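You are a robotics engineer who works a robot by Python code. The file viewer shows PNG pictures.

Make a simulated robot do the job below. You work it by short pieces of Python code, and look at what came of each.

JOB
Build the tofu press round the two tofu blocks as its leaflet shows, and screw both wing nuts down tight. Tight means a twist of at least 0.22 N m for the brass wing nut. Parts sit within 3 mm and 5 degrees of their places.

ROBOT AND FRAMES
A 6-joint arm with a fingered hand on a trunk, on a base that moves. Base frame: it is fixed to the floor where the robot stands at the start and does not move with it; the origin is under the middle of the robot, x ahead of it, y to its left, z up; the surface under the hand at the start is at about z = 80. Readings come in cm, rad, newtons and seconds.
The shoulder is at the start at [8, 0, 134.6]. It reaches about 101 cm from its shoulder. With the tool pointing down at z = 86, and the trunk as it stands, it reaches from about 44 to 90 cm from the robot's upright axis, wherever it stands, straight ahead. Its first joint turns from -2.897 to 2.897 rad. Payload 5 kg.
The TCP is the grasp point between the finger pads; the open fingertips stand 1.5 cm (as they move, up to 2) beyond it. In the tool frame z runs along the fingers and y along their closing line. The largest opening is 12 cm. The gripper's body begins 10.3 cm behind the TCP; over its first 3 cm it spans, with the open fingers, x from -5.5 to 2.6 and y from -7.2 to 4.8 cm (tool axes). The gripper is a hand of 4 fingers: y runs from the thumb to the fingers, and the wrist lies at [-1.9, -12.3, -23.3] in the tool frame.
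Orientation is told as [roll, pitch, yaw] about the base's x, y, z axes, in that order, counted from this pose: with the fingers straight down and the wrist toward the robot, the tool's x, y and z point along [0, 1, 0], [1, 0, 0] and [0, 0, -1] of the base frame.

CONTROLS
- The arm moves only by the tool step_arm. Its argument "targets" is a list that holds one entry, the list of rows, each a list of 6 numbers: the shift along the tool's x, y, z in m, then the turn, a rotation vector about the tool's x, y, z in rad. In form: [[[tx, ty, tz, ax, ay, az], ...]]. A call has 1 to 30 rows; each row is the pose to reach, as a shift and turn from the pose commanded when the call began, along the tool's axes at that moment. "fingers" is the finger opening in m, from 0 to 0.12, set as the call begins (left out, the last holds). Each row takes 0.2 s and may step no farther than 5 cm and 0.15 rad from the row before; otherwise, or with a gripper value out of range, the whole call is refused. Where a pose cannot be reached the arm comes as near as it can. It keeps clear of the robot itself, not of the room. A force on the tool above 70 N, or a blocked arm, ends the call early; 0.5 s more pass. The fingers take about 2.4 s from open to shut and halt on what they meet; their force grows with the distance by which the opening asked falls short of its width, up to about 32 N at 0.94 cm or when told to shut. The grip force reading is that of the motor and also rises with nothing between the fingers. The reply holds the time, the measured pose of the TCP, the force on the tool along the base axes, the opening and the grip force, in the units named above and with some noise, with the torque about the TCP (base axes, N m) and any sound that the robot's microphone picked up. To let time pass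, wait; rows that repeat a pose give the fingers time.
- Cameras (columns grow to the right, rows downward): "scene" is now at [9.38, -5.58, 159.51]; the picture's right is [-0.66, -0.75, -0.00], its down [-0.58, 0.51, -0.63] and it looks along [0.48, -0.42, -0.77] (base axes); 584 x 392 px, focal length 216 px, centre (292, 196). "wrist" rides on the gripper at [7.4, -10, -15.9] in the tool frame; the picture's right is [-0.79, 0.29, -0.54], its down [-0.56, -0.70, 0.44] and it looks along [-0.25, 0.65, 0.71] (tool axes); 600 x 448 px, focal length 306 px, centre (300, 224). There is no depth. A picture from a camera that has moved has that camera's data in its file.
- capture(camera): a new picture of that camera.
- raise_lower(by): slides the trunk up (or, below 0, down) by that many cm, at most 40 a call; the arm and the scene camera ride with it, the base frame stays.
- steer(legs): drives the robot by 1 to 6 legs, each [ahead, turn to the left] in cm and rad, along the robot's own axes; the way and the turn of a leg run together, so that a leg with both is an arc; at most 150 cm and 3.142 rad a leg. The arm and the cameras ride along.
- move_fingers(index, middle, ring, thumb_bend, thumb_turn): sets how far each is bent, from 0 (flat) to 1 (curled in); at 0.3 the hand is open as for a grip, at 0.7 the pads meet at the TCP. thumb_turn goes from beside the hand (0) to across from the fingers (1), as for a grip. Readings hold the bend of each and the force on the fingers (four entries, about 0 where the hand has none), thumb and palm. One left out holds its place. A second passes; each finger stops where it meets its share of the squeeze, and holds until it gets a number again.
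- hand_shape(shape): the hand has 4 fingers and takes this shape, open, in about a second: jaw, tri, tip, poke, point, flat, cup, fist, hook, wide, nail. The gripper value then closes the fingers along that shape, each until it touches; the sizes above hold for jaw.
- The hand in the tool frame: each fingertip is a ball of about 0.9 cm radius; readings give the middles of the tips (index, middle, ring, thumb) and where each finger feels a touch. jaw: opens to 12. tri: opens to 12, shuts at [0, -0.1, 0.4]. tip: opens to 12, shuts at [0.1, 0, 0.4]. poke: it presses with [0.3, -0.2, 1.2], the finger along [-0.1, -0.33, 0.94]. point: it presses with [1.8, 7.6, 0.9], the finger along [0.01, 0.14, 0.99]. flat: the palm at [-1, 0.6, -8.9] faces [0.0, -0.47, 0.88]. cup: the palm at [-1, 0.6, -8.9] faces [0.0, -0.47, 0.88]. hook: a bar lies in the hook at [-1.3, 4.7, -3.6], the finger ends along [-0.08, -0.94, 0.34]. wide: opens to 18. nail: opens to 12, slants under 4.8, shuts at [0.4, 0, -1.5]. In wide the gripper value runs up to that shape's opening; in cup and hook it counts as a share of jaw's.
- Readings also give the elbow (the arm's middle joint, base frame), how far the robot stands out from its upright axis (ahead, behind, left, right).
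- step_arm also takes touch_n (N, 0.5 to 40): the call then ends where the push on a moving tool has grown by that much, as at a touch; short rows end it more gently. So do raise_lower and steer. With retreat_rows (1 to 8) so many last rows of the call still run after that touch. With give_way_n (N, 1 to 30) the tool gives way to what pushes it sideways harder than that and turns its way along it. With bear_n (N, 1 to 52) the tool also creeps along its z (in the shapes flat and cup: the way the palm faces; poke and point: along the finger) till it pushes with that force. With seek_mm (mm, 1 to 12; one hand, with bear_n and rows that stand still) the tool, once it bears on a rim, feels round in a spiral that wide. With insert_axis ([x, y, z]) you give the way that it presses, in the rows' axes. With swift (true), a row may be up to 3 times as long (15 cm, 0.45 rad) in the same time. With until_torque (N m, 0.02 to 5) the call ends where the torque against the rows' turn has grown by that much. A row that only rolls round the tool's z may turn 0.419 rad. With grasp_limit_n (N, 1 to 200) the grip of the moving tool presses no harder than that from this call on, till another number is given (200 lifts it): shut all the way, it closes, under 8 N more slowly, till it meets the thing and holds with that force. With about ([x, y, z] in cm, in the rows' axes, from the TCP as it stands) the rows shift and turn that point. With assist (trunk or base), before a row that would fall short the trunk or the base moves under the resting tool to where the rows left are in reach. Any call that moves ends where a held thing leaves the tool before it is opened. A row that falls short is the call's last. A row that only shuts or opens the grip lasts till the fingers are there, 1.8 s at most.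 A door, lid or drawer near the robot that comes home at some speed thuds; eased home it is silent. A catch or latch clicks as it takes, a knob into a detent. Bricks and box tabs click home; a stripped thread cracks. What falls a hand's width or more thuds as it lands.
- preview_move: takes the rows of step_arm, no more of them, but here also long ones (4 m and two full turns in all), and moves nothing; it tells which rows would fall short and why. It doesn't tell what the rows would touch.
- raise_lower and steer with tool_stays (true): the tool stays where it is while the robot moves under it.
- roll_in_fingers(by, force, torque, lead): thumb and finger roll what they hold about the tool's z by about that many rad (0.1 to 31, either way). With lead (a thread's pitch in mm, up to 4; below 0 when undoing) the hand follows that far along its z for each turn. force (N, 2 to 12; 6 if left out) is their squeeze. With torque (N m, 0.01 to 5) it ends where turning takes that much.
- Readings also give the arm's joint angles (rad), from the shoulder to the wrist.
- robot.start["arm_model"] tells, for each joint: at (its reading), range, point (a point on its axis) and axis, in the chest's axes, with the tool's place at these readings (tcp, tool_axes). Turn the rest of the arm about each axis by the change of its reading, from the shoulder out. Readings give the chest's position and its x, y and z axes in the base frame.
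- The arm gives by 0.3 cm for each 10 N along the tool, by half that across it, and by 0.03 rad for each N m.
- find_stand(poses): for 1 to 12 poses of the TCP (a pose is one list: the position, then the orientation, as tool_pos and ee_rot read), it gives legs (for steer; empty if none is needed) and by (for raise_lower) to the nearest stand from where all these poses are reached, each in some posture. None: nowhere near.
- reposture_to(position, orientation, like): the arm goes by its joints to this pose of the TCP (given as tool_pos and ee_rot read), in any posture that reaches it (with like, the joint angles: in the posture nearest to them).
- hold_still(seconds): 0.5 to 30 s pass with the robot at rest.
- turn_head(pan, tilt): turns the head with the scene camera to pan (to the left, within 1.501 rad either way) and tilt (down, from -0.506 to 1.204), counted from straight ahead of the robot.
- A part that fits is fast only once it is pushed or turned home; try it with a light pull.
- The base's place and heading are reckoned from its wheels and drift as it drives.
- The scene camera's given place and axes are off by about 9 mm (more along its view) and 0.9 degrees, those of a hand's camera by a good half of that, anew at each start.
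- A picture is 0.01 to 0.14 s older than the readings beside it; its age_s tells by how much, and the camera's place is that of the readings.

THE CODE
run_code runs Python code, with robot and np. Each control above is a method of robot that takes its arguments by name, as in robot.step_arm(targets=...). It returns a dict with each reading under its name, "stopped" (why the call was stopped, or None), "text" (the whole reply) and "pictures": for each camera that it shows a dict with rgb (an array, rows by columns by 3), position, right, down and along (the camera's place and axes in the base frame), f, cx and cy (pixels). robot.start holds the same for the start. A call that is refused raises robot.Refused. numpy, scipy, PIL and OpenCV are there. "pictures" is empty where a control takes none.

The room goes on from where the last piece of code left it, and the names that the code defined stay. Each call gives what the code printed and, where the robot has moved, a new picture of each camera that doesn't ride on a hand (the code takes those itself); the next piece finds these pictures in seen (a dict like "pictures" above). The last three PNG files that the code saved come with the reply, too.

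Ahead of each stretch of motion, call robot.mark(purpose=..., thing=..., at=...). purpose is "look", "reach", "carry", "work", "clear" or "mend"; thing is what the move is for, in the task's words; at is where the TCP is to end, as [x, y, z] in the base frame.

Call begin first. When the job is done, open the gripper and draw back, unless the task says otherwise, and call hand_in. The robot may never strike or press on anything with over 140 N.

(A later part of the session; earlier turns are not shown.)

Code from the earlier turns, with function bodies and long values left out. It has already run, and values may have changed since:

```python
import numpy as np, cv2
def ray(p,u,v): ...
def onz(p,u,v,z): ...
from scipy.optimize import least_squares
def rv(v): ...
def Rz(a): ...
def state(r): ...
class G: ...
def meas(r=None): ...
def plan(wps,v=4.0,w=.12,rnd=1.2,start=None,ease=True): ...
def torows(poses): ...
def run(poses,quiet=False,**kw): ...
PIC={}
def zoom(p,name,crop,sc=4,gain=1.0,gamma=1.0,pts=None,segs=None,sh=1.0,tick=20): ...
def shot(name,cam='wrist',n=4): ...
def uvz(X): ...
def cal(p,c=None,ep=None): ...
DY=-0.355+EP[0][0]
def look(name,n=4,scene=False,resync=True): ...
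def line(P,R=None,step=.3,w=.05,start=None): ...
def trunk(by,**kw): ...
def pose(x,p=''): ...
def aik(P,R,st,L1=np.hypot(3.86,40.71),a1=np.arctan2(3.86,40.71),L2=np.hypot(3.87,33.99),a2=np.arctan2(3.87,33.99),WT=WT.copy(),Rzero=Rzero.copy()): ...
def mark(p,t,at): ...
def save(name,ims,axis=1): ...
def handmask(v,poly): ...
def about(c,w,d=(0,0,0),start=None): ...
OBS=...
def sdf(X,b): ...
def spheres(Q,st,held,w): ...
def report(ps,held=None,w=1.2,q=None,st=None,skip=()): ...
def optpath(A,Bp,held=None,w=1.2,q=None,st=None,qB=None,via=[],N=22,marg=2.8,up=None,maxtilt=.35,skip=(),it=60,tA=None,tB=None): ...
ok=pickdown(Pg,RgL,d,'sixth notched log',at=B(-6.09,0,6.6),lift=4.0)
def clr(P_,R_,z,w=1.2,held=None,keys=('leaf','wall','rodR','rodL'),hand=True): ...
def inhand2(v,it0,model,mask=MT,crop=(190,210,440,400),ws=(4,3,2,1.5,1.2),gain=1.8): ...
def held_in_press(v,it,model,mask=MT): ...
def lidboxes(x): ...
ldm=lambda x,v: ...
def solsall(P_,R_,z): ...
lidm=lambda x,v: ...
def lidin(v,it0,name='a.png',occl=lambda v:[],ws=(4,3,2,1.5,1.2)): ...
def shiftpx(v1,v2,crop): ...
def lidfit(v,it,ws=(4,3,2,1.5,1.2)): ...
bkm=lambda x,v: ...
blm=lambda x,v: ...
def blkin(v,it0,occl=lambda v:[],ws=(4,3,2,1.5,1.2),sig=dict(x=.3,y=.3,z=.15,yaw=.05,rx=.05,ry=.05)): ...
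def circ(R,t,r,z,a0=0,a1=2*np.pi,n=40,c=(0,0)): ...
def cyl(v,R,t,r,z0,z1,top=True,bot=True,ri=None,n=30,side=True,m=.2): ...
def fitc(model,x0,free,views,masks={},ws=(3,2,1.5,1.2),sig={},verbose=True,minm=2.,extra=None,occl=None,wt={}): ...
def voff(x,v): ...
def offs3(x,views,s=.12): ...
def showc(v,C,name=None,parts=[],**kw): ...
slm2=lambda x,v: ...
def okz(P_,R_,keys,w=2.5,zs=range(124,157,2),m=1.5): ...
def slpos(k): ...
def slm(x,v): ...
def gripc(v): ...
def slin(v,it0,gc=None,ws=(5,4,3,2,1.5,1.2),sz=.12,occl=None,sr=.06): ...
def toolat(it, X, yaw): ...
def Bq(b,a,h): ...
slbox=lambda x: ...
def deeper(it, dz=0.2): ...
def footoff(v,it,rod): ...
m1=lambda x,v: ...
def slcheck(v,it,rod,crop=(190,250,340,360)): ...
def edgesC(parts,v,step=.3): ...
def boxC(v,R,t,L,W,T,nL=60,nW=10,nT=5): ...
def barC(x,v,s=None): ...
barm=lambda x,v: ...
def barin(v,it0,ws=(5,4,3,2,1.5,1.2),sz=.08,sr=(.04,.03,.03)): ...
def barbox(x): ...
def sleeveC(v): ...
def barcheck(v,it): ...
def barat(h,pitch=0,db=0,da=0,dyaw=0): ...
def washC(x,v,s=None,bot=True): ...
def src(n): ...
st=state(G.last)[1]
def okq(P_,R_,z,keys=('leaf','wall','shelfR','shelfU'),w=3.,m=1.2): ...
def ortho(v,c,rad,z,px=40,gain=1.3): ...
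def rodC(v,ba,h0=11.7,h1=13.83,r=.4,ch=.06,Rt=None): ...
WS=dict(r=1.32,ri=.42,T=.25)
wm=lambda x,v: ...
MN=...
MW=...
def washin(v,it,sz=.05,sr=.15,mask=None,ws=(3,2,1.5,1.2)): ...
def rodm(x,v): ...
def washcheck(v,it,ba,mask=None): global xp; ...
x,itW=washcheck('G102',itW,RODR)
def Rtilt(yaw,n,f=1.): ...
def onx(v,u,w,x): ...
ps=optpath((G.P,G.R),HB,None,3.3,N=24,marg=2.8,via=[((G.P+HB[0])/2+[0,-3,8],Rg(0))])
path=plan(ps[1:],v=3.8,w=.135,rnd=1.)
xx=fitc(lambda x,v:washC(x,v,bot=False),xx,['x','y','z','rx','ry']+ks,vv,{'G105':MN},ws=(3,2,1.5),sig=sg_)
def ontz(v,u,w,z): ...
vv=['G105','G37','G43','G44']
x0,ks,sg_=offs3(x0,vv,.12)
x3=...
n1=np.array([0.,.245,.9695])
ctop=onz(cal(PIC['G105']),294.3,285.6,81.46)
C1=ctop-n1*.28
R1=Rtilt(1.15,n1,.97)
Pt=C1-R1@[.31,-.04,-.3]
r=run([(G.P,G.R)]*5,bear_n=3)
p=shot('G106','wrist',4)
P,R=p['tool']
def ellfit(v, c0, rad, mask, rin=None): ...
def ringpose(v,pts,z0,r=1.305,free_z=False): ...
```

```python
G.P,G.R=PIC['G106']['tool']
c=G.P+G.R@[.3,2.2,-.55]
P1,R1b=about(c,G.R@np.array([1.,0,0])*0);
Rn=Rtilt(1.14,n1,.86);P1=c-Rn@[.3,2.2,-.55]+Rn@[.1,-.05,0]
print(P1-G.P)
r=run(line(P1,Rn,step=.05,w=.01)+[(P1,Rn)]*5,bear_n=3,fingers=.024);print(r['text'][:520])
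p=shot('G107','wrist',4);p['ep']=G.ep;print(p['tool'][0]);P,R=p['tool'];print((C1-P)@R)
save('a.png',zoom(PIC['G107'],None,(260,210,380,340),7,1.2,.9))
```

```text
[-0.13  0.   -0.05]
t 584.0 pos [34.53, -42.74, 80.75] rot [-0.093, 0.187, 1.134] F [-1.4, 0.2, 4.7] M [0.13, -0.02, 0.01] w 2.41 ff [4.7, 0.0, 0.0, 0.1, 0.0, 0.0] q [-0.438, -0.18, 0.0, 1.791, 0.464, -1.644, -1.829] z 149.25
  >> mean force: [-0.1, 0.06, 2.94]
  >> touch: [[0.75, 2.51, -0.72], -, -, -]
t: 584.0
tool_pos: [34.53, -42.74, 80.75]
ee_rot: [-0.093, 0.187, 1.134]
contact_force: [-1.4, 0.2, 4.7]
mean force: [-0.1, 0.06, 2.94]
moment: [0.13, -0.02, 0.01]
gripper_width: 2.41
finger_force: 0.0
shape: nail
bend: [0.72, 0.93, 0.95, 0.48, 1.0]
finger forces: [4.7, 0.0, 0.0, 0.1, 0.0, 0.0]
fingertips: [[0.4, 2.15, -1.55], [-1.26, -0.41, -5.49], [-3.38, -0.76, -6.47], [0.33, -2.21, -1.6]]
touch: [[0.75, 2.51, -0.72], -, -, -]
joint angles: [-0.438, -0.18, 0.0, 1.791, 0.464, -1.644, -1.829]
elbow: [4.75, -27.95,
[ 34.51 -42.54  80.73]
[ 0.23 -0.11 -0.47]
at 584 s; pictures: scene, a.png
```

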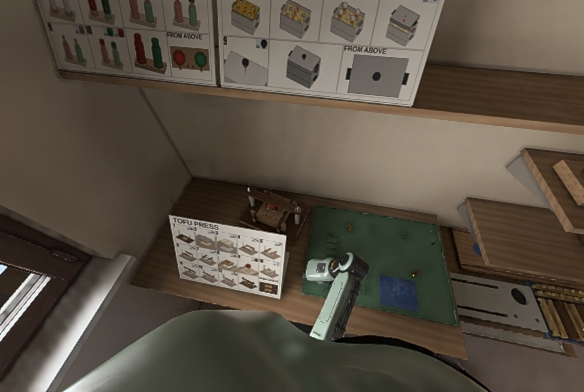

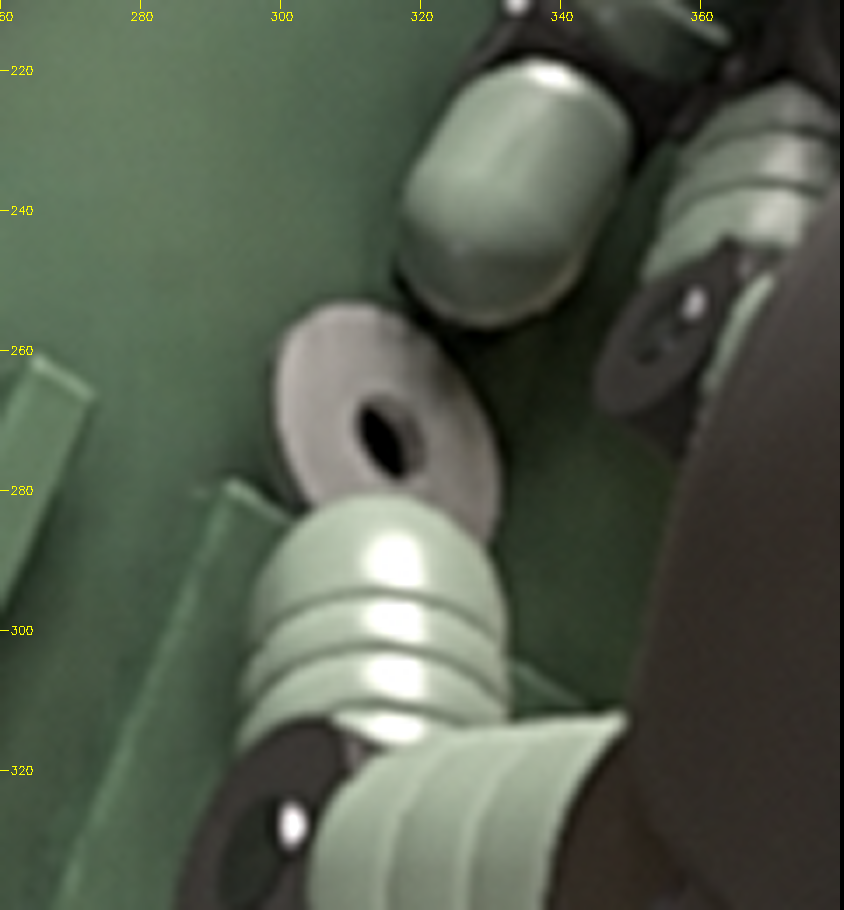

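```python
G.P,G.R=PIC['G107']['tool']
c=G.P+G.R@[.5,2.5,-.72];Rn=Rtilt(1.137,n1,.745);P1=c-Rn@[.5,2.5,-.72]
r=run(line(P1,Rn,step=.05,w=.01)+[(P1,Rn)]*2,bear_n=3.5)
r=run([(G.P,G.R)]*5,bear_n=3.5,fingers=0.,grasp_limit_n=5);print(r['text'][:520])
p=shot('G108','wrist',4);p['ep']=G.ep;print(p['tool'][0]);P,R=p['tool'];print((C1-P)@R)
save('a.png',zoom(PIC['G108'],None,(260,210,380,340),7,1.2,.9))
```

```text
t 585.2 pos [34.51, -42.75, 80.75] rot [-0.08, 0.169, 1.126] F [-1.0, -0.7, 2.9] M [0.08, -0.03, 0.01] w 2.44 ff [3.0, 0.0, 0.1, 0.0, 0.0, 0.1] q [-0.424, -0.171, 0.0, 1.78, 0.482, -1.658, -1.829] z 149.24
  >> mean force: [-0.61, -0.97, 3.59]
  >> touch: [[0.81, 2.74, -0.68], -, -, -]
t 586.9 pos [34.54, -42.71, 80.66] rot [-0.08, 0.17, 1.126] F [0.4, 2.1, 6.3] M [0.11, 0.02, 0.04] w 1.98 ff [8.6, 0.0, 0.0, 0.0, 4.4, 0.0] q [-0.426, -0.169, 0.0, 1.777, 0.48, -1.656, -1.829] z 149.25
  >> mean force: [0.93, 0.92, 2.74]
  >> touch: [[0.52, 1.7, -0.72], -, -, [0.57, -1.39, -0.79]]
t: 586.9
tool_pos: [34.54, -42.71, 80.66]
ee_rot: [-0.08, 0.17, 1.126]
contact_force: [0.4, 2.1, 6.3]
mean force: [0.93, 0.92, 2.74]
moment: [0.11, 0.02, 0.04]
gripper_width: 1.98
finger_force: 5.0
shape: nail
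bend: [0.73, 0.99, 1.0, 0.48, 1.0]
finger forces: [8.6, 0.0, 0.0, 0.0, 4.4, 0.0]
fingertips: [[0.42, 1.78, -1.51], [-1.06, -0.35, -6.73], [-3.35, -0.68, -7.45], [0.35, -1.95, -1.76]]
touch: [[0.52, 1.7, -0.72], -, -, [0.57, -1.39, -0.79]]
joint angles: [-0.426, -0.169, 0.0, 1.777, 0.48, -1.656, -1.829]
elbow:
[ 34.47 -42.6   80.56]
[ 0.21 -0.07 -0.65]
at 587 s; pictures: scene, a.png
```

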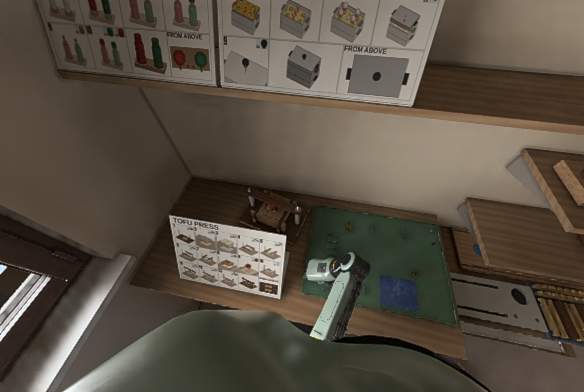

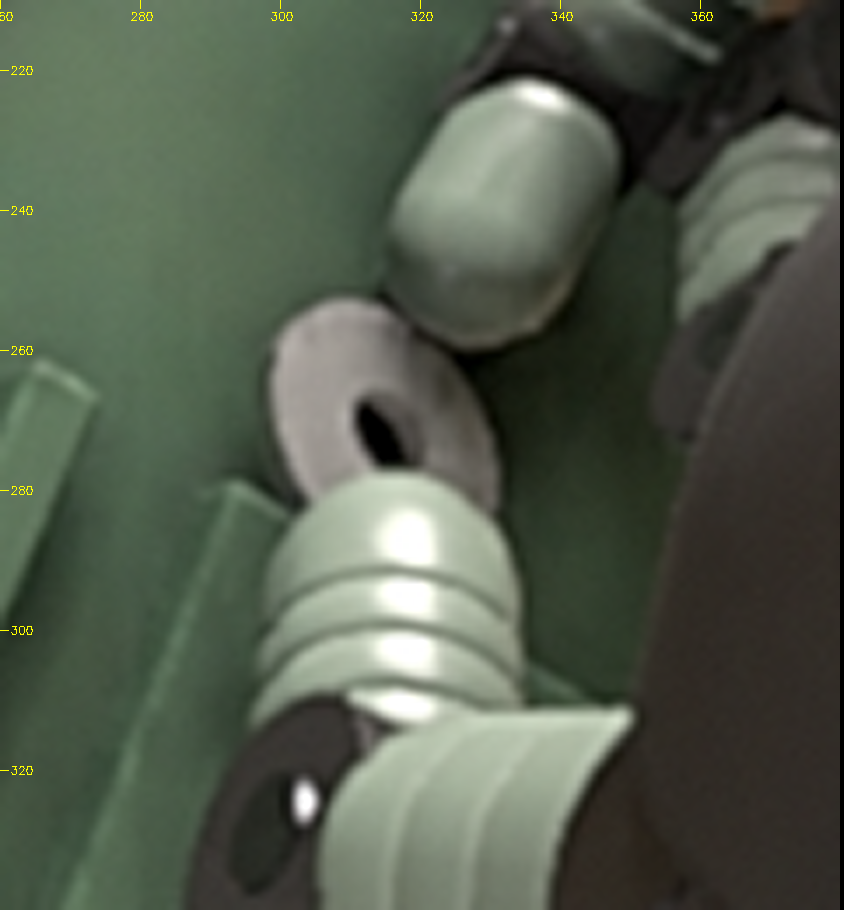

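```python
G.P,G.R=PIC['G108']['tool']
mark('carry','washer',G.P+[0,0,4])
r=run(line(G.P+n1*4,None,step=.8));print(r['text'][:520])
look('G109')
pts=ellfit('G109',(315,272),(9,25),MW);ringpose('G109',pts,-.87)
save('a.png',[zoom(PIC['G109'],None,(280,235,350,305),11,1.2,.9),zoom(PIC['G109'],None,(280,235,350,305),11,1.2,.9,pts=pts)])
```

```text
t 587.9 pos [34.6, -42.59, 81.41] rot [-0.081, 0.172, 1.125] F [-0.2, -0.3, -0.4] M [0.03, -0.01, 0.01] w 0.75 ff [0.0, 0.0, 0.0, 0.1, 0.0, 0.1] q [-0.429, -0.176, 0.0, 1.808, 0.48, -1.677, -1.812] z 149.24
  >> stopped in row 3: the held thing left the tool; the commanded pose is now the measured one
t: 587.9
tool_pos: [34.6, -42.59, 81.41]
ee_rot: [-0.081, 0.172, 1.125]
contact_force: [-0.2, -0.3, -0.4]
moment: [0.03, -0.01, 0.01]
gripper_width: 0.75
finger_force: 0.0
shape: nail
bend: [0.74, 0.93, 0.95, 0.48, 1.0]
finger forces: [0.0, 0.0, 0.0, 0.1, 0.0, 0.1]
fingertips: [[0.56, 1.12, -1.44], [-1.1, -0.53, -5.67], [-3.23, -0.85, -6.59], [0.29, -1.52, -1.78]]
joint angles: [-0.429, -0.176, 0.0, 1.808, 0.48, -1.677, -1.812]
elbow: [4.85, -28.18, 108.58]
joints allow a turn about the tool's z of: [0.349, -0.698]
G109 cam [ 34.53 -42.43  81.55] [-0.0805, 0.1731, 1.1269] read [34.57, -42.55, 81.4] [-0.081, 0.172, 1.125] w 0.0 tips [[0.58, 0.8, -1.36], [-1.12, -0.29, -5.63], [-3.23, -0.85, -6.59], [0.34, -0.91, -1.63]] ff [0.0, 0.1, 0.0, 0.0, 0.0, 0.0] meanF [0.06, -0.23, -0.47] M [-0.01, 0.02, 0.02]
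G109 [ 0.1  -0.73  0.44 -1.16  1.32] rms 0.064
at 588 s; pictures: scene, a.png
```

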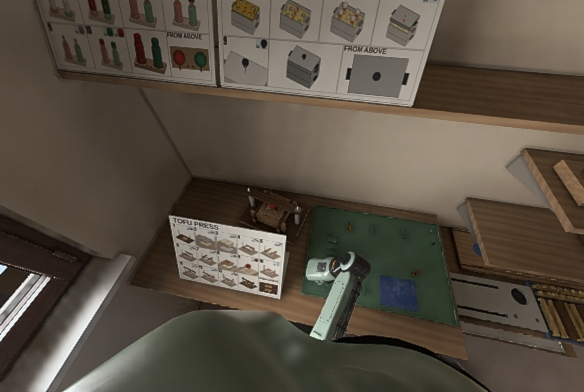

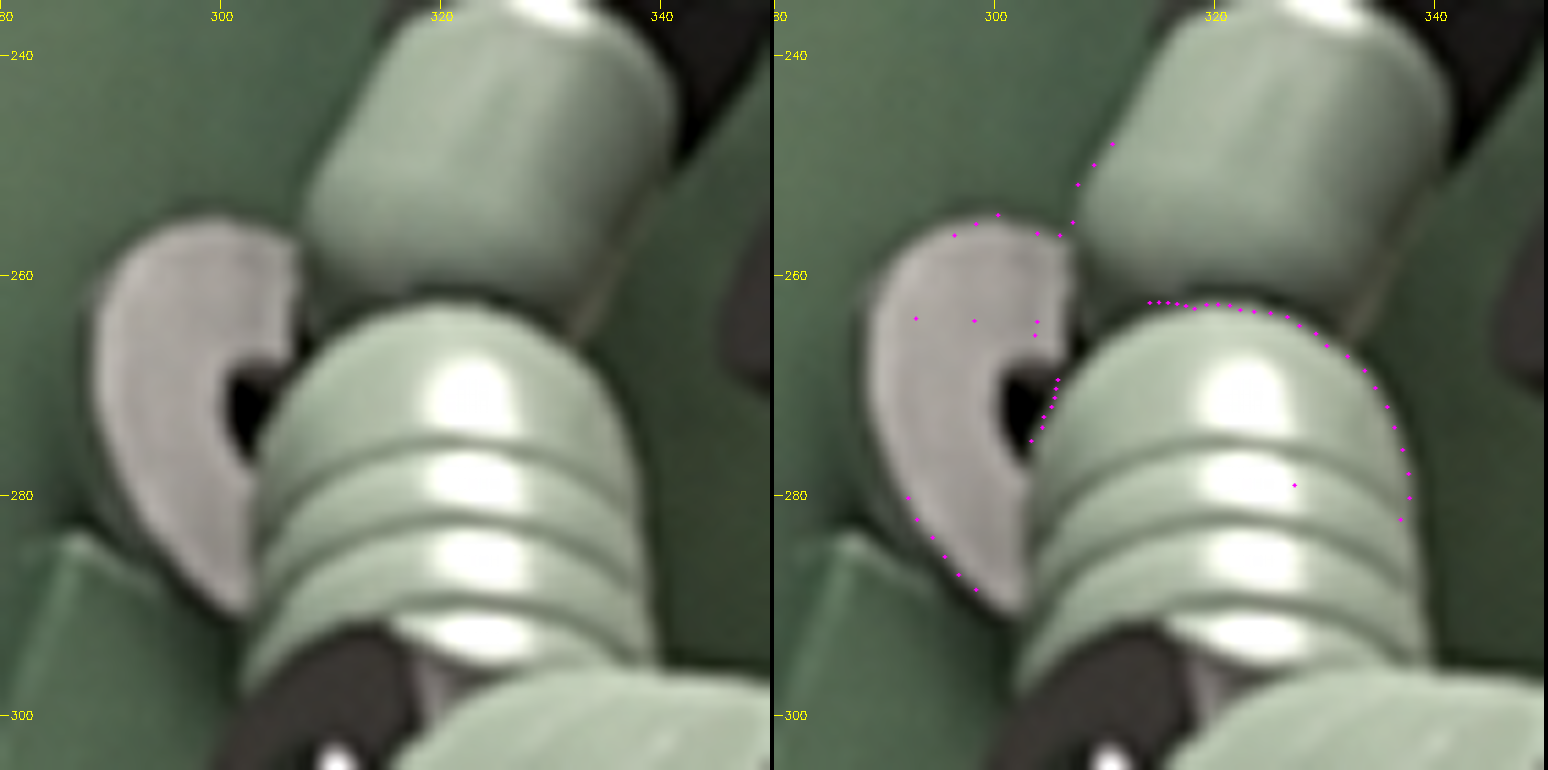

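```python
P,R=PIC['G109']['tool']
M109=handmask('G109',[(301,310),(301,275),(305,266),(305,250),(330,200),(400,200),(400,320)])
pts=ellfit('G109',(304.5,273.5),(9,25),M109);z=ringpose('G109',pts,.06)
print(P+R@[z[0],z[1],.06],R@[z[2],z[3],-1])
n2=np.array([-.0,.29,.957]);C2=np.array([34.3,-42.2,81.24])
for f in (1,.7):
  for yaw in (2.3,2.4,2.5,2.6,2.7,2.8,2.9,3.0):
    R_=Rtilt(yaw,n2,f);P_=C2-R_@itW[1]
    o=[]
    for z_ in (153,156.):
        s=np.r_[st[:3],z_]
        for q in aik(P_,R_,s):
            if q[5]<0 and abs(q[4])<1.75 and abs(q[0])<1.5:
                _,_,X,rad,el=spheres(np.array([q]),s,None,3.);o.append((np.round(q,2).tolist(),round(float((sdf(X,OBS['leaf'])-rad).min()),1)))
    print(f,yaw,o)
print([j['range'] for j in robot.start['arm_model']['joints']] if 'joints' in robot.start['arm_model'] else robot.start['arm_model'])
```

```text
G109 [ 0.58  0.01 -0.05  0.14  1.35] rms 0.007
[ 34.01 -42.19  81.44] [0.11 0.29 0.96]
1 2.3 [([-0.79, 0.04, 0.0, 1.43, 0.06, -1.93, -2.56], 5.4), ([-0.79, 0.06, 0.0, 1.32, 0.06, -1.83, -2.57], 5.4)]
1 2.4 [([-0.82, 0.05, 0.0, 1.41, 0.02, -1.95, -2.63], 4.5), ([-0.82, 0.07, 0.0, 1.29, 0.02, -1.85, -2.63], 4.5)]
1 2.5 [([-0.85, 0.06, 0.0, 1.39, -0.02, -1.96, -2.7], 3.5), ([-0.85, 0.08, 0.0, 1.27, -0.02, -1.87, -2.7], 3.5)]
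1 2.6 [([-0.88, 0.06, 0.0, 1.37, -0.07, -1.98, -2.77], 2.6), ([-0.88, 0.09, 0.0, 1.25, -0.06, -1.88, -2.76], 2.6)]
1 2.7 [([-0.91, 0.07, 0.0, 1.36, -0.11, -1.99, -2.84], 1.7), ([-0.91, 0.09, 0.0, 1.23, -0.11, -1.89, -2.83], 1.7)]
1 2.8 [([-0.94, 0.07, 0.0, 1.34, -0.16, -2.0, -2.91], 0.8), ([-0.94, 0.1, 0.0, 1.22, -0.15, -1.9, -2.9], 0.8)]
1 2.9 [([-0.97, 0.07, 0.0, 1.33, -0.2, -2.0, -2.99], -0.1), ([-0.97, 0.1, 0.0, 1.2, -0.19, -1.91, -2.97], -0.2)]
1 3.0 []
0.7 2.3 [([-0.74, 0.06, 0.0, 1.4, 0.11, -1.96, -2.62], 6.6), ([-0.74, 0.08, 0.0, 1.29, 0.11, -1.86, -2.63], 6.6)]
0.7 2.4 [([-0.77, 0.07, 0.0, 1.39, 0.07, -1.97, -2.69], 6.5), ([-0.77, 0.09, 0.0, 1.27, 0.07, -1.88, -2.7], 6.5)]
0.7 2.5 [([-0.8, 0.07, 0.0, 1.37, 0.03, -1.99, -2.76], 5.5), ([-0.8, 0.1, 0.0, 1.25, 0.03, -1.89, -2.77], 5.5)]
0.7 2.6 [([-0.83, 0.08, 0.0, 1.36, -0.02, -2.0, -2.84], 4.5), ([-0.83, 0.1, 0.0, 1.24, -0.02, -1.9, -2.84], 4.5)]
0.7 2.7 [([-0.86, 0.1, 0.0, 1.23, -0.06, -1.91, -2.9], 3.5)]
0.7 2.8 [([-0.89, 0.11, 0.0, 1.22, -0.1, -1.92, -2.97], 2.5)]
0.7 2.9 []
0.7 3.0 []
{'at': [1.68267, 1.15907, 0.0, 0.64438, 0.66567, -1.823, -1.51721], 'range': [[-2.86234, 2.86234], [-1.15192, 2.16421], [0.0, 0.0], [0.03491, 2.56563], [-2.86234, 2.86234], [-2.00713, 2.00713], [-3.00197, 3.00197]], 'point': [[8.0, 0.04, 10.51], [8.0, 0.04, 0.01], [6.75, -11.09, -4.88], [3.66, -38.58, -12.73], [2.38, -49.99, -13.99], [-0.13, -72.33, -8.65], [4.08, -72.33, -14.24]], 'axis': [[0.0, -0.0003, -1.0], [-0.9938, 0.1116, -0.0001], [0.0, 0.0, 0.0], [-0.9938, 0.1116, -0.0001], [-0.1086, -0.9669, 0.2308], [-0.7975, -0.0539, -0.6009], [0.6018, -0.0002, -0.7987]], 'slides': [False, False, False, False, False, False, False], 'tcp': [12.16, -70.4, -31.95], 'tool_axes': [[-0.0001, 1.0, -0.0004], [1.0, 0.0001, -0.0001], [-0.0001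, -0.0004, -1.0]]}
at 588 s; pictures: none, as the robot has not moved
```

```python
n2=np.array([.08,.28,.9567]);C2=np.array([34.02,-42.19,81.46])-n2*.28
R2=Rtilt(2.55,n2);HB=(C2-R2@[.3,-.03,-.59]+n2*2.6,R2)
mark('mend','washer',C2-R2@[.3,-.03,-.59])
trunk(6.3);st=state(G.last)[1]
ps=optpath((G.P,G.R),HB,None,3.3,N=14,marg=2.5,skip=('desk','rack'))
path=plan(ps[1:],v=3,w=.13,rnd=1.);ok=report(path,None,3.3);print(np.round([p[0] for p in path],1))
pv=robot.preview_move(targets=[torows(path)])['text'];print(pv[:300])
if ok and pv.startswith('every row'):
    r=run(path,fingers=.033);look('G110');save('a.png',zoom(PIC['G110'],None,(200,190,400,390),5,1.3,.9))
```

```text
trunk [3.95, -22.89, 155.44] [34.57, -42.53, 87.89] None
Traceback (most recent call last):
  File "code327", line 5, in <module>
    ps=optpath((G.P,G.R),HB,None,3.3,N=14,marg=2.5,skip=('desk','rack'))
  File "code125", line 56, in optpath
    keys.append(near(aik(*Bp,st),keys[-1] if qB is None else qB));assert all(k is not None for k in keys),keys
                                                                         ~~~^^^^^^^^^^^^^^^^^^^^^^^^^^^^^
AssertionError: [array([-0.43, -0.18,  0.  ,  1.82,  0.48, -1.68, -1.81]), None]
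at 590 s; pictures: scene
```

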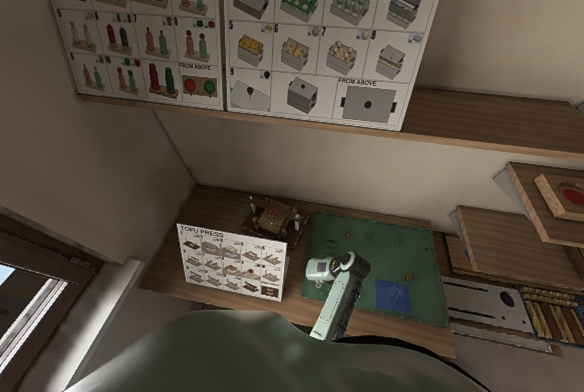

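```python
print(st)
for nn in (n2,np.array([.04,.28,.959])):
  for yaw in (2.3,2.4,2.5,2.6):
    R_=Rtilt(yaw,nn)
    print(yaw,[ [q for q in solsall(C2-R_@[.3,-.03,-.59]+nn*h,R_,st[3]) if abs(q[0])<1.5] for h in (0,1.5,2.6)])
```

```text
[  3.95 -22.89  -1.12 155.44]
2.3 [[[-0.79, 0.11, 0.0, 1.25, 0.05, -1.89, -2.55]], [[-0.8, 0.09, 0.0, 1.31, 0.06, -1.94, -2.54]], [[-0.81, 0.09, 0.0, 1.35, 0.06, -1.97, -2.52]]]
2.4 [[[-0.82, 0.12, 0.0, 1.22, 0.01, -1.91, -2.62]], [[-0.83, 0.11, 0.0, 1.28, 0.02, -1.96, -2.61]], [[-0.84, 0.1, 0.0, 1.32, 0.02, -1.99, -2.6]]]
2.5 [[[-0.85, 0.13, 0.0, 1.2, -0.03, -1.92, -2.69]], [[-0.86, 0.12, 0.0, 1.26, -0.02, -1.97, -2.68]], [[-0.86, 0.11, 0.0, 1.3, -0.02, -2.01, -2.67]]]
2.6 [[[-0.88, 0.14, 0.0, 1.17, -0.07, -1.94, -2.76]], [[-0.89, 0.13, 0.0, 1.24, -0.07, -1.98, -2.75]], []]
2.3 [[[-0.78, 0.08, 0.0, 1.3, 0.05, -1.88, -2.57]], [[-0.79, 0.07, 0.0, 1.36, 0.06, -1.92, -2.55]], [[-0.8, 0.06, 0.0, 1.4, 0.07, -1.95, -2.54]]]
2.4 [[[-0.81, 0.09, 0.0, 1.27, 0.02, -1.89, -2.63]], [[-0.82, 0.08, 0.0, 1.33, 0.02, -1.94, -2.62]], [[-0.83, 0.07, 0.0, 1.37, 0.03, -1.97, -2.61]]]
2.5 [[[-0.84, 0.1, 0.0, 1.25, -0.03, -1.91, -2.7]], [[-0.85, 0.09, 0.0, 1.31, -0.02, -1.96, -2.69]], [[-0.86, 0.08, 0.0, 1.35, -0.02, -1.99, -2.68]]]
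2.6 [[[-0.87, 0.11, 0.0, 1.23, -0.07, -1.92, -2.77]], [[-0.88, 0.1, 0.0, 1.29, -0.06, -1.97, -2.76]], [[-0.89, 0.09, 0.0, 1.33, -0.06, -2.0, -2.76]]]
at 590 s; pictures: none, as the robot has not moved
```

```python
n2=np.array([.06,.28,.958]);C2=np.array([34.02,-42.19,81.46])-n2*.28
R2=Rtilt(2.5,n2);HB=(C2-R2@[.3,-.03,-.59]+n2*1.7,R2)
mid=(HB[0]+[0,0,1.6],Rtilt(1.85,n2,.9))
path=plan([mid,HB],v=1.2,w=.125,rnd=1.2);ok=report(path,None,3.3);print(np.round([p[0] for p in path],1))
pv=robot.preview_move(targets=[torows(path)])['text'];print(pv[:300])
if ok and pv.startswith('every row'):
    r=run(path,fingers=.033);look('G110');save('a.png',zoom(PIC['G110'],None,(200,190,400,390),5,1.3,.9))
```

```text
rows 14 mdq 0.08 q4min 1.29 |q6|max 1.97 {'desk': '-1.2(row13,hand7)', 'rack': '-1.1(row13,hand0)', 'leaf': '3.6(row13,arm)'} qend [-0.86  0.1   0.    1.29 -0.02 -1.97 -2.68]
[[ 34.5 -42.4  87.9]
 [ 34.5 -42.3  87.5]
 [ 34.4 -42.2  86.8]
 [ 34.4 -42.1  86.1]
 [ 34.3 -42.   85.4]
 [ 34.3 -41.9  84.7]
 [ 34.2 -41.8  84.1]
 [ 34.2 -41.7  83.6]
 [ 34.2 -41.7  83.3]
 [ 34.2 -41.7  83. ]
 [ 34.2 -41.7  82.7]
 [ 34.2 -41.7  82.4]
 [ 34.2 -41.7  82.2]
 [ 34.2 -41.7  82.2]]
every row is in reach
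fingertips at the last pose, as now bent (base frame): [[33.5, -41.6, 83.5], [35.5, -39.2, 88.2], [37.1, -37.5, 88.4], [34.8, -42.1, 83.8]]
t 592.9 pos [34.1, -41.78, 81.83] rot [0.264, 0.12, 2.511] F [-0.4, 0.2, -0.6] M [0.01, 0.01, 0.01] w 3.31 ff [0.1, 0.1, 0.1, 0.0, 0.0, 0.0] q [-0.853, 0.101, 0.0, 1.285, -0.017, -1.962, -2.683] z 155.44
G110 cam [ 34.08 -41.79  81.86] [0.2625, 0.1259, 2.5131] read [34.09, -41.79, 81.84] [0.264, 0.122, 2.511] w 3.31 tips [[0.31, 2.6, -1.46], [-1.13, -0.46, -5.53], [-3.27, -0.84, -6.45], [0.33, -2.61, -1.82]] ff [0.1, 0.1, 0.1, 0.1, 0.0, 0.0] meanF [0.01, 0.16, 0.37] M [0.03, 0.0, -0.03]
at 593 s; pictures: scene, a.png
```

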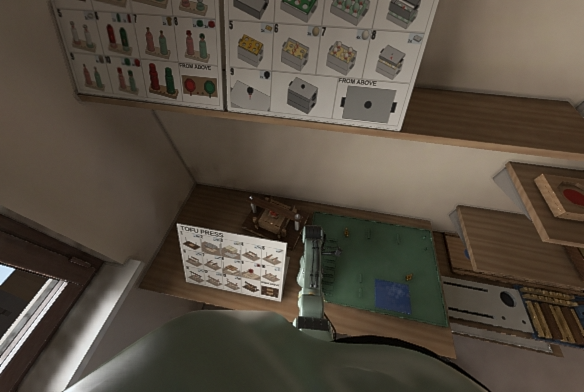

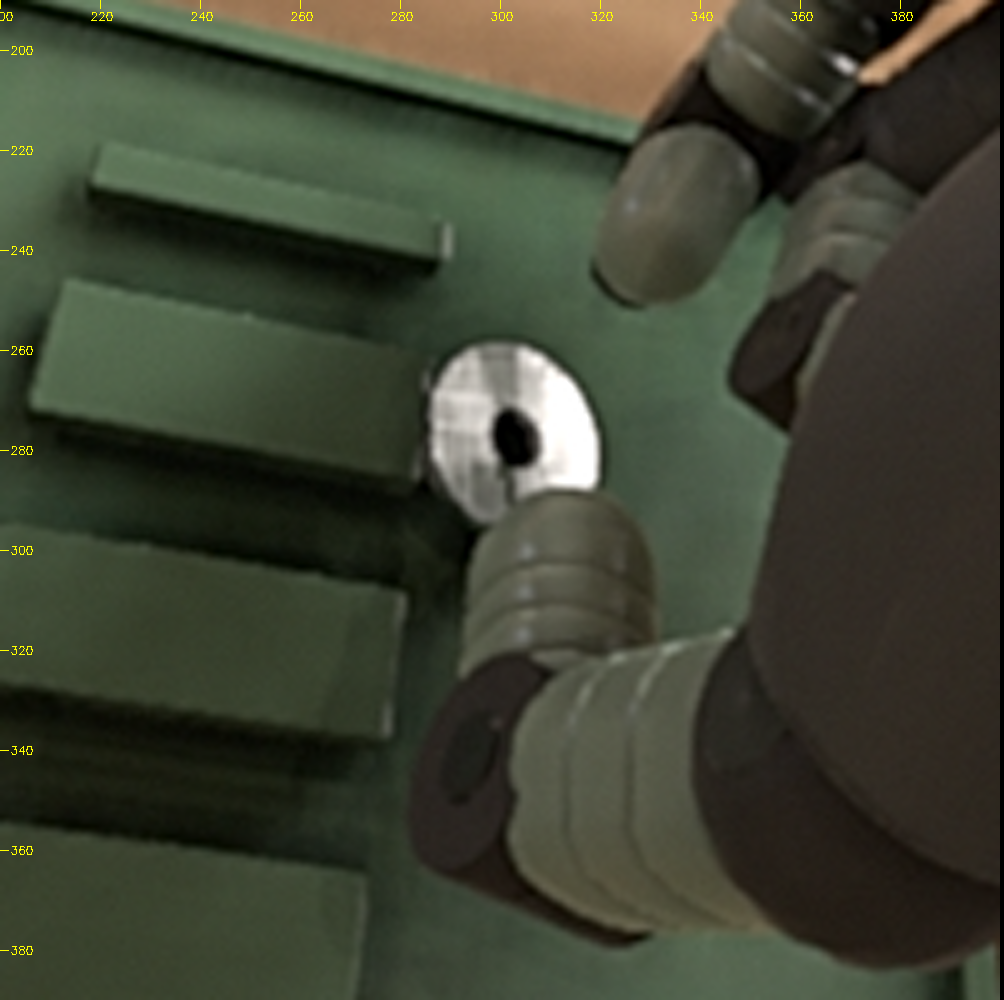

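```python
M110=MN|handmask('G110',[(292,300),(300,288),(320,284),(332,295),(300,320)])
p110=ellfit('G110',(303,277.5),(10,25),M110);p109=ellfit('G109',(304.5,273.5),(9,25),M109)
def ring2(obs,x0,r=1.32):
    def res(z):
        n=np.array([z[3],z[4],1.]);n/=np.linalg.norm(n);o=[]
        for k,(v,pts) in enumerate(obs):
            c=cal(PIC[v]);t=z[:3]+z[5+3*k:8+3*k];Dd=np.array([ray(c,*p) for p in pts]);X=c['position']+Dd*(((t-c['position'])@n)/(Dd@n))[:,None];o.append((np.linalg.norm(X-t,axis=1)-r)/.02)
        return np.r_[np.concatenate(o),z[5:]/.1]
    s=least_squares(res,np.r_[x0,np.zeros(3*len(obs))],loss='soft_l1');print(np.round(s.x,3),np.median(np.abs(s.fun))*.02);return s.x
z=ring2([('G110',p110),('G109',p109)],[34.02,-42.19,81.46,.06,.29])
P,R=PIC['G110']['tool'];nn=np.r_[z[3:5],1];nn/=np.linalg.norm(nn);print('tool',(z[:3]+z[5:8]-P)@R,nn@R,'uv normal',Rz(-DY)@nn)
ringpose('G110',p110,.5)
save('a.png',zoom(PIC['G110'],None,(270,245,340,315),10,1.,.9,pts=p110))
```

```text
[ 33.85 -42.3   81.69   0.12   0.29   0.03  -0.06   0.01  -0.03   0.06  -0.01] 0.007526801325157706
tool [ 0.51 -0.15  0.33] [-0.03 -0.05 -1.  ] uv normal [0.   0.3  0.96]
G110 [ 0.43 -0.04 -0.03 -0.05  1.34] rms 0.009
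at 593 s; pictures: a.png
```

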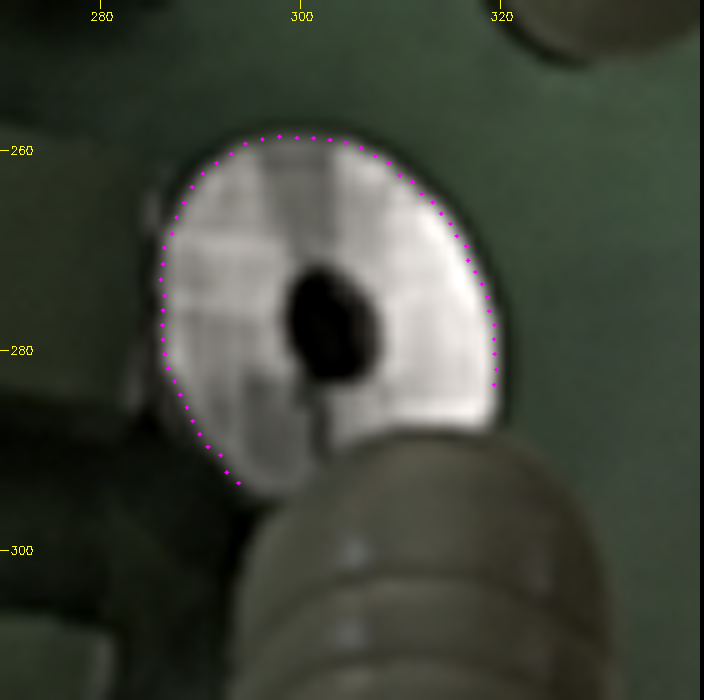

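```python
P,R=PIC['G110']['tool'];ctop=P+R@[.42,-.03,.52];nW=np.array([.11,.29,1.]);nW/=np.linalg.norm(nW);C2=ctop-nW*.27;print(ctop,C2)
def nailinfo(R_,dep,w=3.3,xo=.25):
    P_=C2-R_@[xo,-.08,dep];d=(3.3-w)/2
    pts=np.array([[-.34,2.05-d,-.52],[-.34,2.95-d,-.66],[.96,2.05-d,-.52],[-.35,-2.1+d,-.6],[.95,-2.1+d,-.6],[.3,-3.8+d,-.93],[.95,-3.8+d,-.95]])
    X=P_+pts@R_.T;rim=[((C2+s*1.3*np.cross(R_[:,0],nW)/np.linalg.norm(np.cross(R_[:,0],nW)))-P_)@R_ for s in(1,-1)]
    return P_,np.round(X[:,2]-80.86,2),np.round([uvz(x)[1] for x in X[4:]],2),np.round(rim,2).tolist()
for a in (0,.04,.06,.08):
  for sg in (1,-1):
    R_=R@rv([sg*a,0,0]);P_,hh,vs,rim=nailinfo(R_,-.62);print(sg*a,hh,vs,rim,[q[5] for q in solsall(P_,R_,st[3]) if abs(q[0])<1.5])
```

```text
[ 33.82 -42.28  81.47] [ 33.79 -42.35  81.21]
0 [-0.16 -0.14  0.17  0.43  0.77  1.13  1.32] [-28.34 -28.07 -28.67] [[0.25, 1.22, -0.68], [0.25, -1.38, -0.56]] [-1.91]
0 [-0.16 -0.14  0.17  0.43  0.77  1.13  1.32] [-28.34 -28.07 -28.67] [[0.25, 1.22, -0.68], [0.25, -1.38, -0.56]] [-1.91]
0.04 [-0.24 -0.26  0.09  0.51  0.85  1.27  1.46] [-28.31 -28.02 -28.62] [[0.25, 1.22, -0.73], [0.25, -1.38, -0.51]] [-1.9]
-0.04 [-0.08 -0.02  0.25  0.36  0.69  0.99  1.18] [-28.36 -28.11 -28.71] [[0.25, 1.22, -0.62], [0.25, -1.38, -0.62]] [-1.93]
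0.06 [-0.28 -0.31  0.05  0.55  0.88  1.34  1.53] [-28.3 -28.  -28.6] [[0.25, 1.21, -0.75], [0.25, -1.37, -0.49]] [-1.89]
-0.06 [-0.04  0.03  0.3   0.32  0.65  0.92  1.1 ] [-28.37 -28.14 -28.73] [[0.25, 1.22, -0.6], [0.25, -1.38, -0.64]] [-1.94]
0.08 [-0.32 -0.37  0.01  0.59  0.92  1.41  1.6 ] [-28.29 -27.98 -28.57] [[0.25, 1.21, -0.78], [0.25, -1.37, -0.46]] [-1.87]
-0.08 [0.   0.09 0.34 0.28 0.61 0.85 1.03] [-28.38 -28.16 -28.75] [[0.25, 1.22, -0.57], [0.25, -1.38, -0.67]] [-1.95]
at 593 s; pictures: none, as the robot has not moved
```

```python
R2=rv(nW*.12)@R@rv([-.05,0,0]);P_,hh,vs,rim=nailinfo(R2,-.66,2.8,.3);print(hh,vs,rim,solsall(P_,R2,st[3])[0],clr(P_,R2,st[3],3.,keys=('leaf',)))
G.P,G.R=P,R
path=plan([(P_+nW*.6,R2),(P_,R2)],v=.2,w=.035,rnd=.6);print(report(path,None,3.))
r=run(path,fingers=.028,touch_n=2.);print(r['text'][:520])
look('G111');P,R=PIC['G111']['tool'];print((C2-P)@R)
save('a.png',zoom(PIC['G111'],None,(260,210,380,340),7,1.2,.9))
```

```text
[-0.03  0.06  0.31  0.2   0.54  0.76  0.95] [-28.08 -27.63 -28.25] [[0.3, 1.22, -0.65], [0.3, -1.38, -0.67]] [-0.86, 0.15, 0.0, 1.15, -0.06, -1.95, -2.79] ([3.6], 14.5, array([-0.86,  0.15,  0.  ,  1.15, -0.06, -1.95, -2.79]))
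rows 9 mdq 0.03 q4min 1.15 |q6|max 1.97 {'desk': '-2.7(row8,hand7)', 'rack': '-1.6(row4,hand6)', 'leaf': '3.4(row4,arm)'} qend [-0.86  0.15  0.    1.15 -0.06 -1.95 -2.79]
True
t 595.5 pos [33.99, -42.26, 80.65] rot [0.265, 0.036, 2.619] F [0.1, -0.5, -0.2] M [-0.01, 0.02, 0.0] w 2.73 ff [0.1, 0.0, 0.0, 0.0, 0.0, 0.0] q [-0.86, 0.159, 0.0, 1.141, -0.061, -1.955, -2.789] z 155.44
t: 595.5
tool_pos: [33.99, -42.26, 80.65]
ee_rot: [0.265, 0.036, 2.619]
contact_force: [0.1, -0.5, -0.2]
moment: [-0.01, 0.02, 0.0]
gripper_width: 2.73
finger_force: 0.0
shape: nail
bend: [0.71, 0.93, 0.95, 0.48, 1.0]
finger forces: [0.1, 0.0, 0.0, 0.0, 0.0, 0.0]
fingertips: [[0.32, 2.32, -1.47], [-1.07, -0.41, -5.45], [-3.27, -0.84, -6.45], [0.27, -2.4, -1.59]]
joint angles: [-0.86, 0.159, 0.0, 1.141, -0.061, -1.955, -2.789]
elbow: [17.32, -32.86, 115.89]
joints allow a turn about the tool's z of: [1.92, -0.175]
t
G111 cam [ 33.87 -42.35  80.62] [0.2679, 0.0412, 2.619] read [33.98, -42.25, 80.64] [0.265, 0.036, 2.619] w 2.73 tips [[0.32, 2.32, -1.47], [-1.07, -0.41, -5.45], [-3.27, -0.84, -6.45], [0.27, -2.4, -1.59]] ff [0.0, 0.1, 0.0, 0.1, 0.1, 0.0] meanF [0.14, 0.28, 0.01] M [0.01, 0.04, 0.0]
[ 0.2   0.04 -0.57]
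at 596 s; pictures: scene, a.png
```

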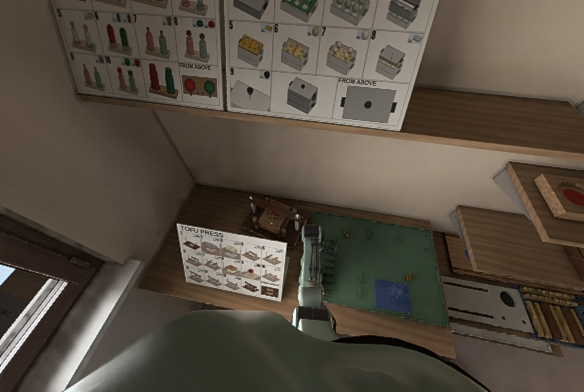

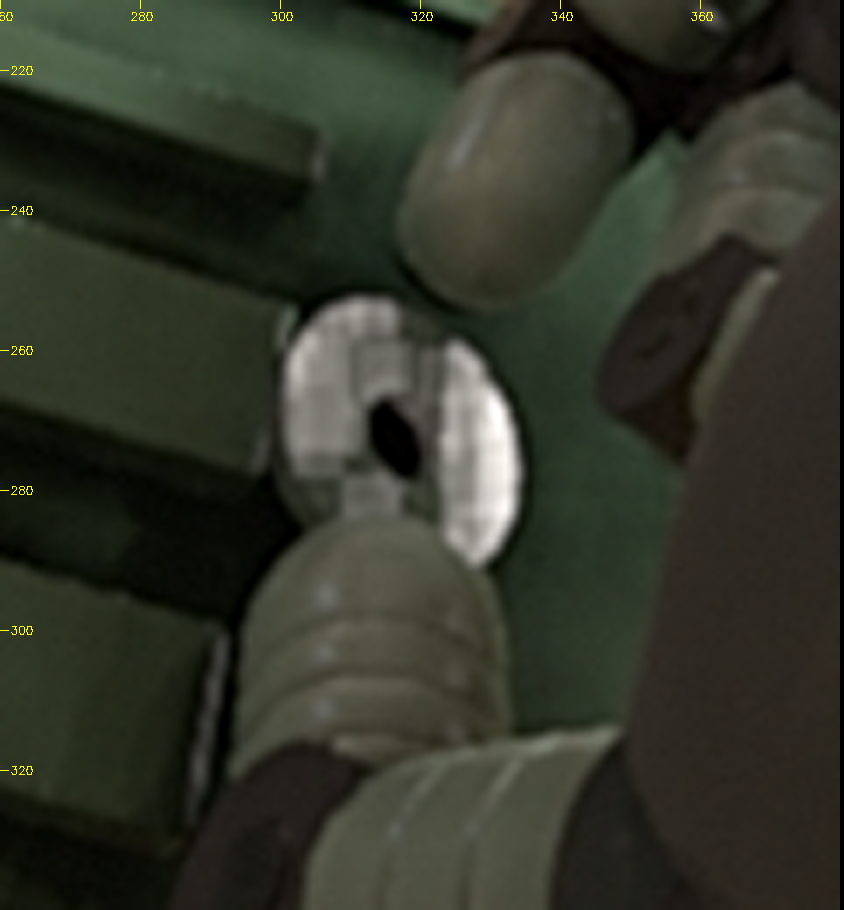

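```python
P0=G.P+G.R@[-.08,0,0]
r=run([(P0+G.R@[0,0,z],G.R) for z in np.arange(.05,.31,.05)],touch_n=1.5)
P1=meas()[0];print('sank',(P1-PIC['G111']['read'][0])@G.R)
r=run([(G.P,G.R)]*6,fingers=0.,grasp_limit_n=5);print(r['text'][:520])
look('G112');save('a.png',zoom(PIC['G112'],None,(260,210,380,340),7,1.2,.9))
```

```text
t 597.5 pos [34.01, -42.33, 80.35] rot [0.265, 0.036, 2.619] F [0.5, -1.1, -0.3] M [0.04, -0.02, -0.03] w 2.73 ff [0.1, 0.0, 0.0, 0.0, 0.0, 0.0] q [-0.86, 0.161, 0.0, 1.129, -0.061, -1.944, -2.789] z 155.44
sank [-0.03 -0.05  0.3 ]
t 599.3 pos [34.06, -42.3, 80.39] rot [0.269, 0.039, 2.62] F [0.4, 0.2, 2.6] M [-0.01, -0.05, 0.01] w 1.91 ff [5.5, 0.1, 0.0, 0.0, 5.1, 0.1] q [-0.862, 0.162, 0.0, 1.129, -0.059, -1.944, -2.787] z 155.44
  >> mean force: [0.27, 0.48, 1.02]
  >> touch: [[0.32, 1.12, -1.1], -, -, [0.49, -1.29, -0.97]]
t: 599.3
tool_pos: [34.06, -42.3, 80.39]
ee_rot: [0.269, 0.039, 2.62]
contact_force: [0.4, 0.2, 2.6]
mean force: [0.27, 0.48, 1.02]
moment: [-0.01, -0.05, 0.01]
gripper_width: 1.91
finger_force: 5.0
shape: nail
bend: [0.73, 0.99, 1.0, 0.48, 1.0]
finger forces: [5.5, 0.1, 0.0, 0.0, 5.1, 0.1]
fingertips: [[0.35, 1.68, -1.46], [-1.04, -0.37, -6.73], [-3.31, -0.54, -7.48], [0.3, -1.94, -1.66]]
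touch: [[0.32, 1.12, -1.1], -, -, [0.49, -1.29, -0.97]]
joint angles: [-0.862, 0.162, 0.0, 1.129, -0.059, -1.944, -2.787]
elbow
G112 cam [ 33.84 -42.23  80.44] [0.2677, 0.041, 2.6196] read [34.02, -42.18, 80.4] [0.269, 0.039, 2.62] w 1.91 tips [[0.35, 1.68, -1.46], [-1.04, -0.37, -6.73], [-3.31, -0.54, -7.48], [0.3, -1.94, -1.66]] ff [5.5, 0.1, 0.0, 0.1, 5.0, 0.0] meanF [0.01, 1.08, 3.1] M [-0.01, -0.03, 0.03]
at 600 s; pictures: scene, a.png
```

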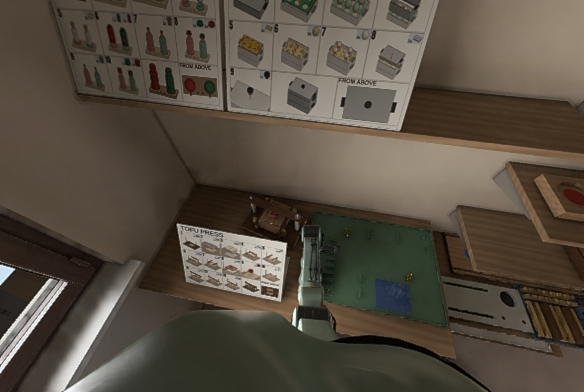

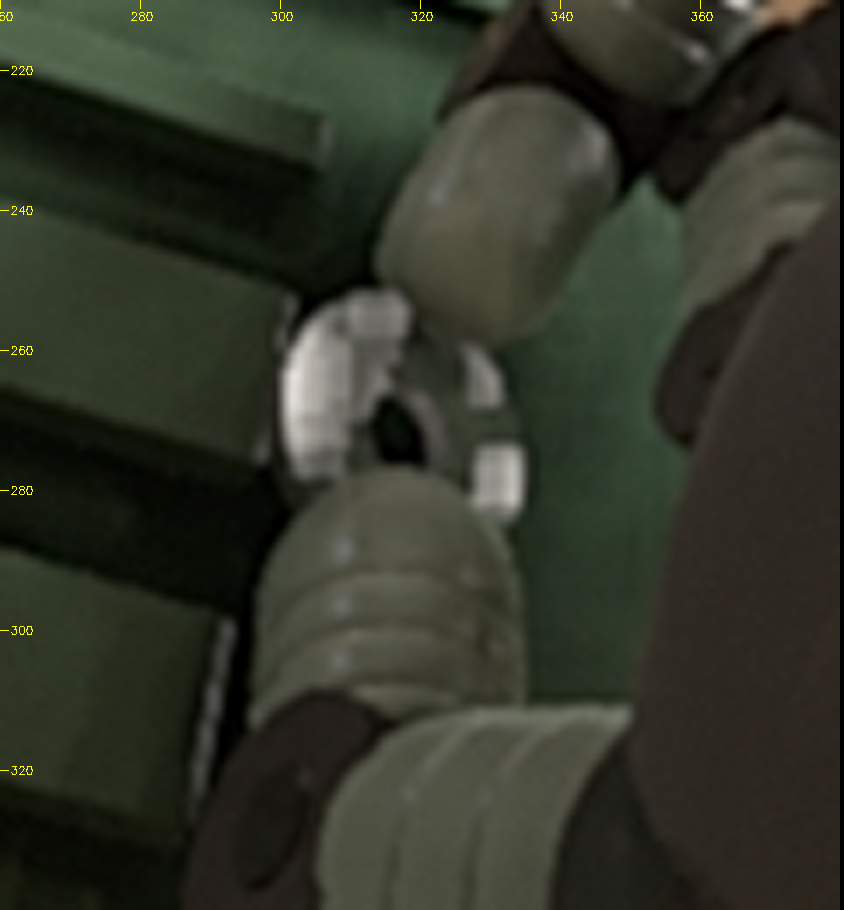

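```python
P0,Ra=G.P.copy(),G.R.copy()
Rl=Rtilt(2.2,np.array([0,.22,.975]))
path=[(P0+nW*.4,Ra),(P0+nW*1.0,Ra)]+line(P0+nW*1+[0,0,2.4],Rl,step=.6,w=.1,start=(P0+nW*1.0,Ra))
print(report(path,None,2.))
mark('carry','washer',path[-1][0]);r=run(path);print(r['text'][:520])
look('G113');save('a.png',zoom(PIC['G113'],None,(280,235,350,305),11,1.2,.9))
```

```text
rows 7 mdq 0.06 q4min 1.16 |q6|max 1.98 {'desk': '-2.3(row0,hand7)', 'rack': '-1.6(row1,hand6)', 'leaf': '3.2(row1,arm)'} qend [-0.71  0.03  0.    1.47  0.14 -1.96 -2.54]
True
t 601.6 pos [33.98, -42.04, 83.75] rot [0.135, 0.172, 2.205] F [-0.3, -0.3, -0.5] M [0.0, 0.01, -0.02] w 1.85 ff [4.1, 0.0, 0.0, 0.1, 3.4, 0.0] q [-0.716, 0.033, 0.0, 1.459, 0.148, -1.96, -2.534] z 155.44
  >> touch: [[0.27, 1.01, -1.09], -, -, [0.35, -1.4, -0.8]]
t: 601.6
tool_pos: [33.98, -42.04, 83.75]
ee_rot: [0.135, 0.172, 2.205]
contact_force: [-0.3, -0.3, -0.5]
moment: [0.0, 0.01, -0.02]
gripper_width: 1.85
finger_force: 5.2
shape: nail
bend: [0.73, 0.99, 1.0, 0.48, 1.0]
finger forces: [4.1, 0.0, 0.0, 0.1, 3.4, 0.0]
fingertips: [[0.35, 1.68, -1.46], [-1.04, -0.37, -6.73], [-3.31, -0.54, -7.48], [0.3, -1.94, -1.66]]
touch: [[0.27, 1.01, -1.09], -, -, [0.35, -1.4, -0.8]]
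joint angles: [-0.716, 0.033, 0.0, 1.459, 0.148, -1.96, -2.534]
elbow: [12.25, -31.98, 114.63]
joint
G113 cam [ 33.85 -41.97  83.76] [0.1373, 0.1727, 2.2085] read [33.96, -42.02, 83.71] [0.139, 0.172, 2.208] w 1.85 tips [[0.35, 1.68, -1.46], [-1.04, -0.37, -6.73], [-3.31, -0.54, -7.48], [0.3, -1.94, -1.66]] ff [4.1, 0.1, 0.0, 0.0, 3.5, 0.0] meanF [-0.03, -0.09, 0.05] M [0.0, -0.01, 0.01]
at 602 s; pictures: scene, a.png
```

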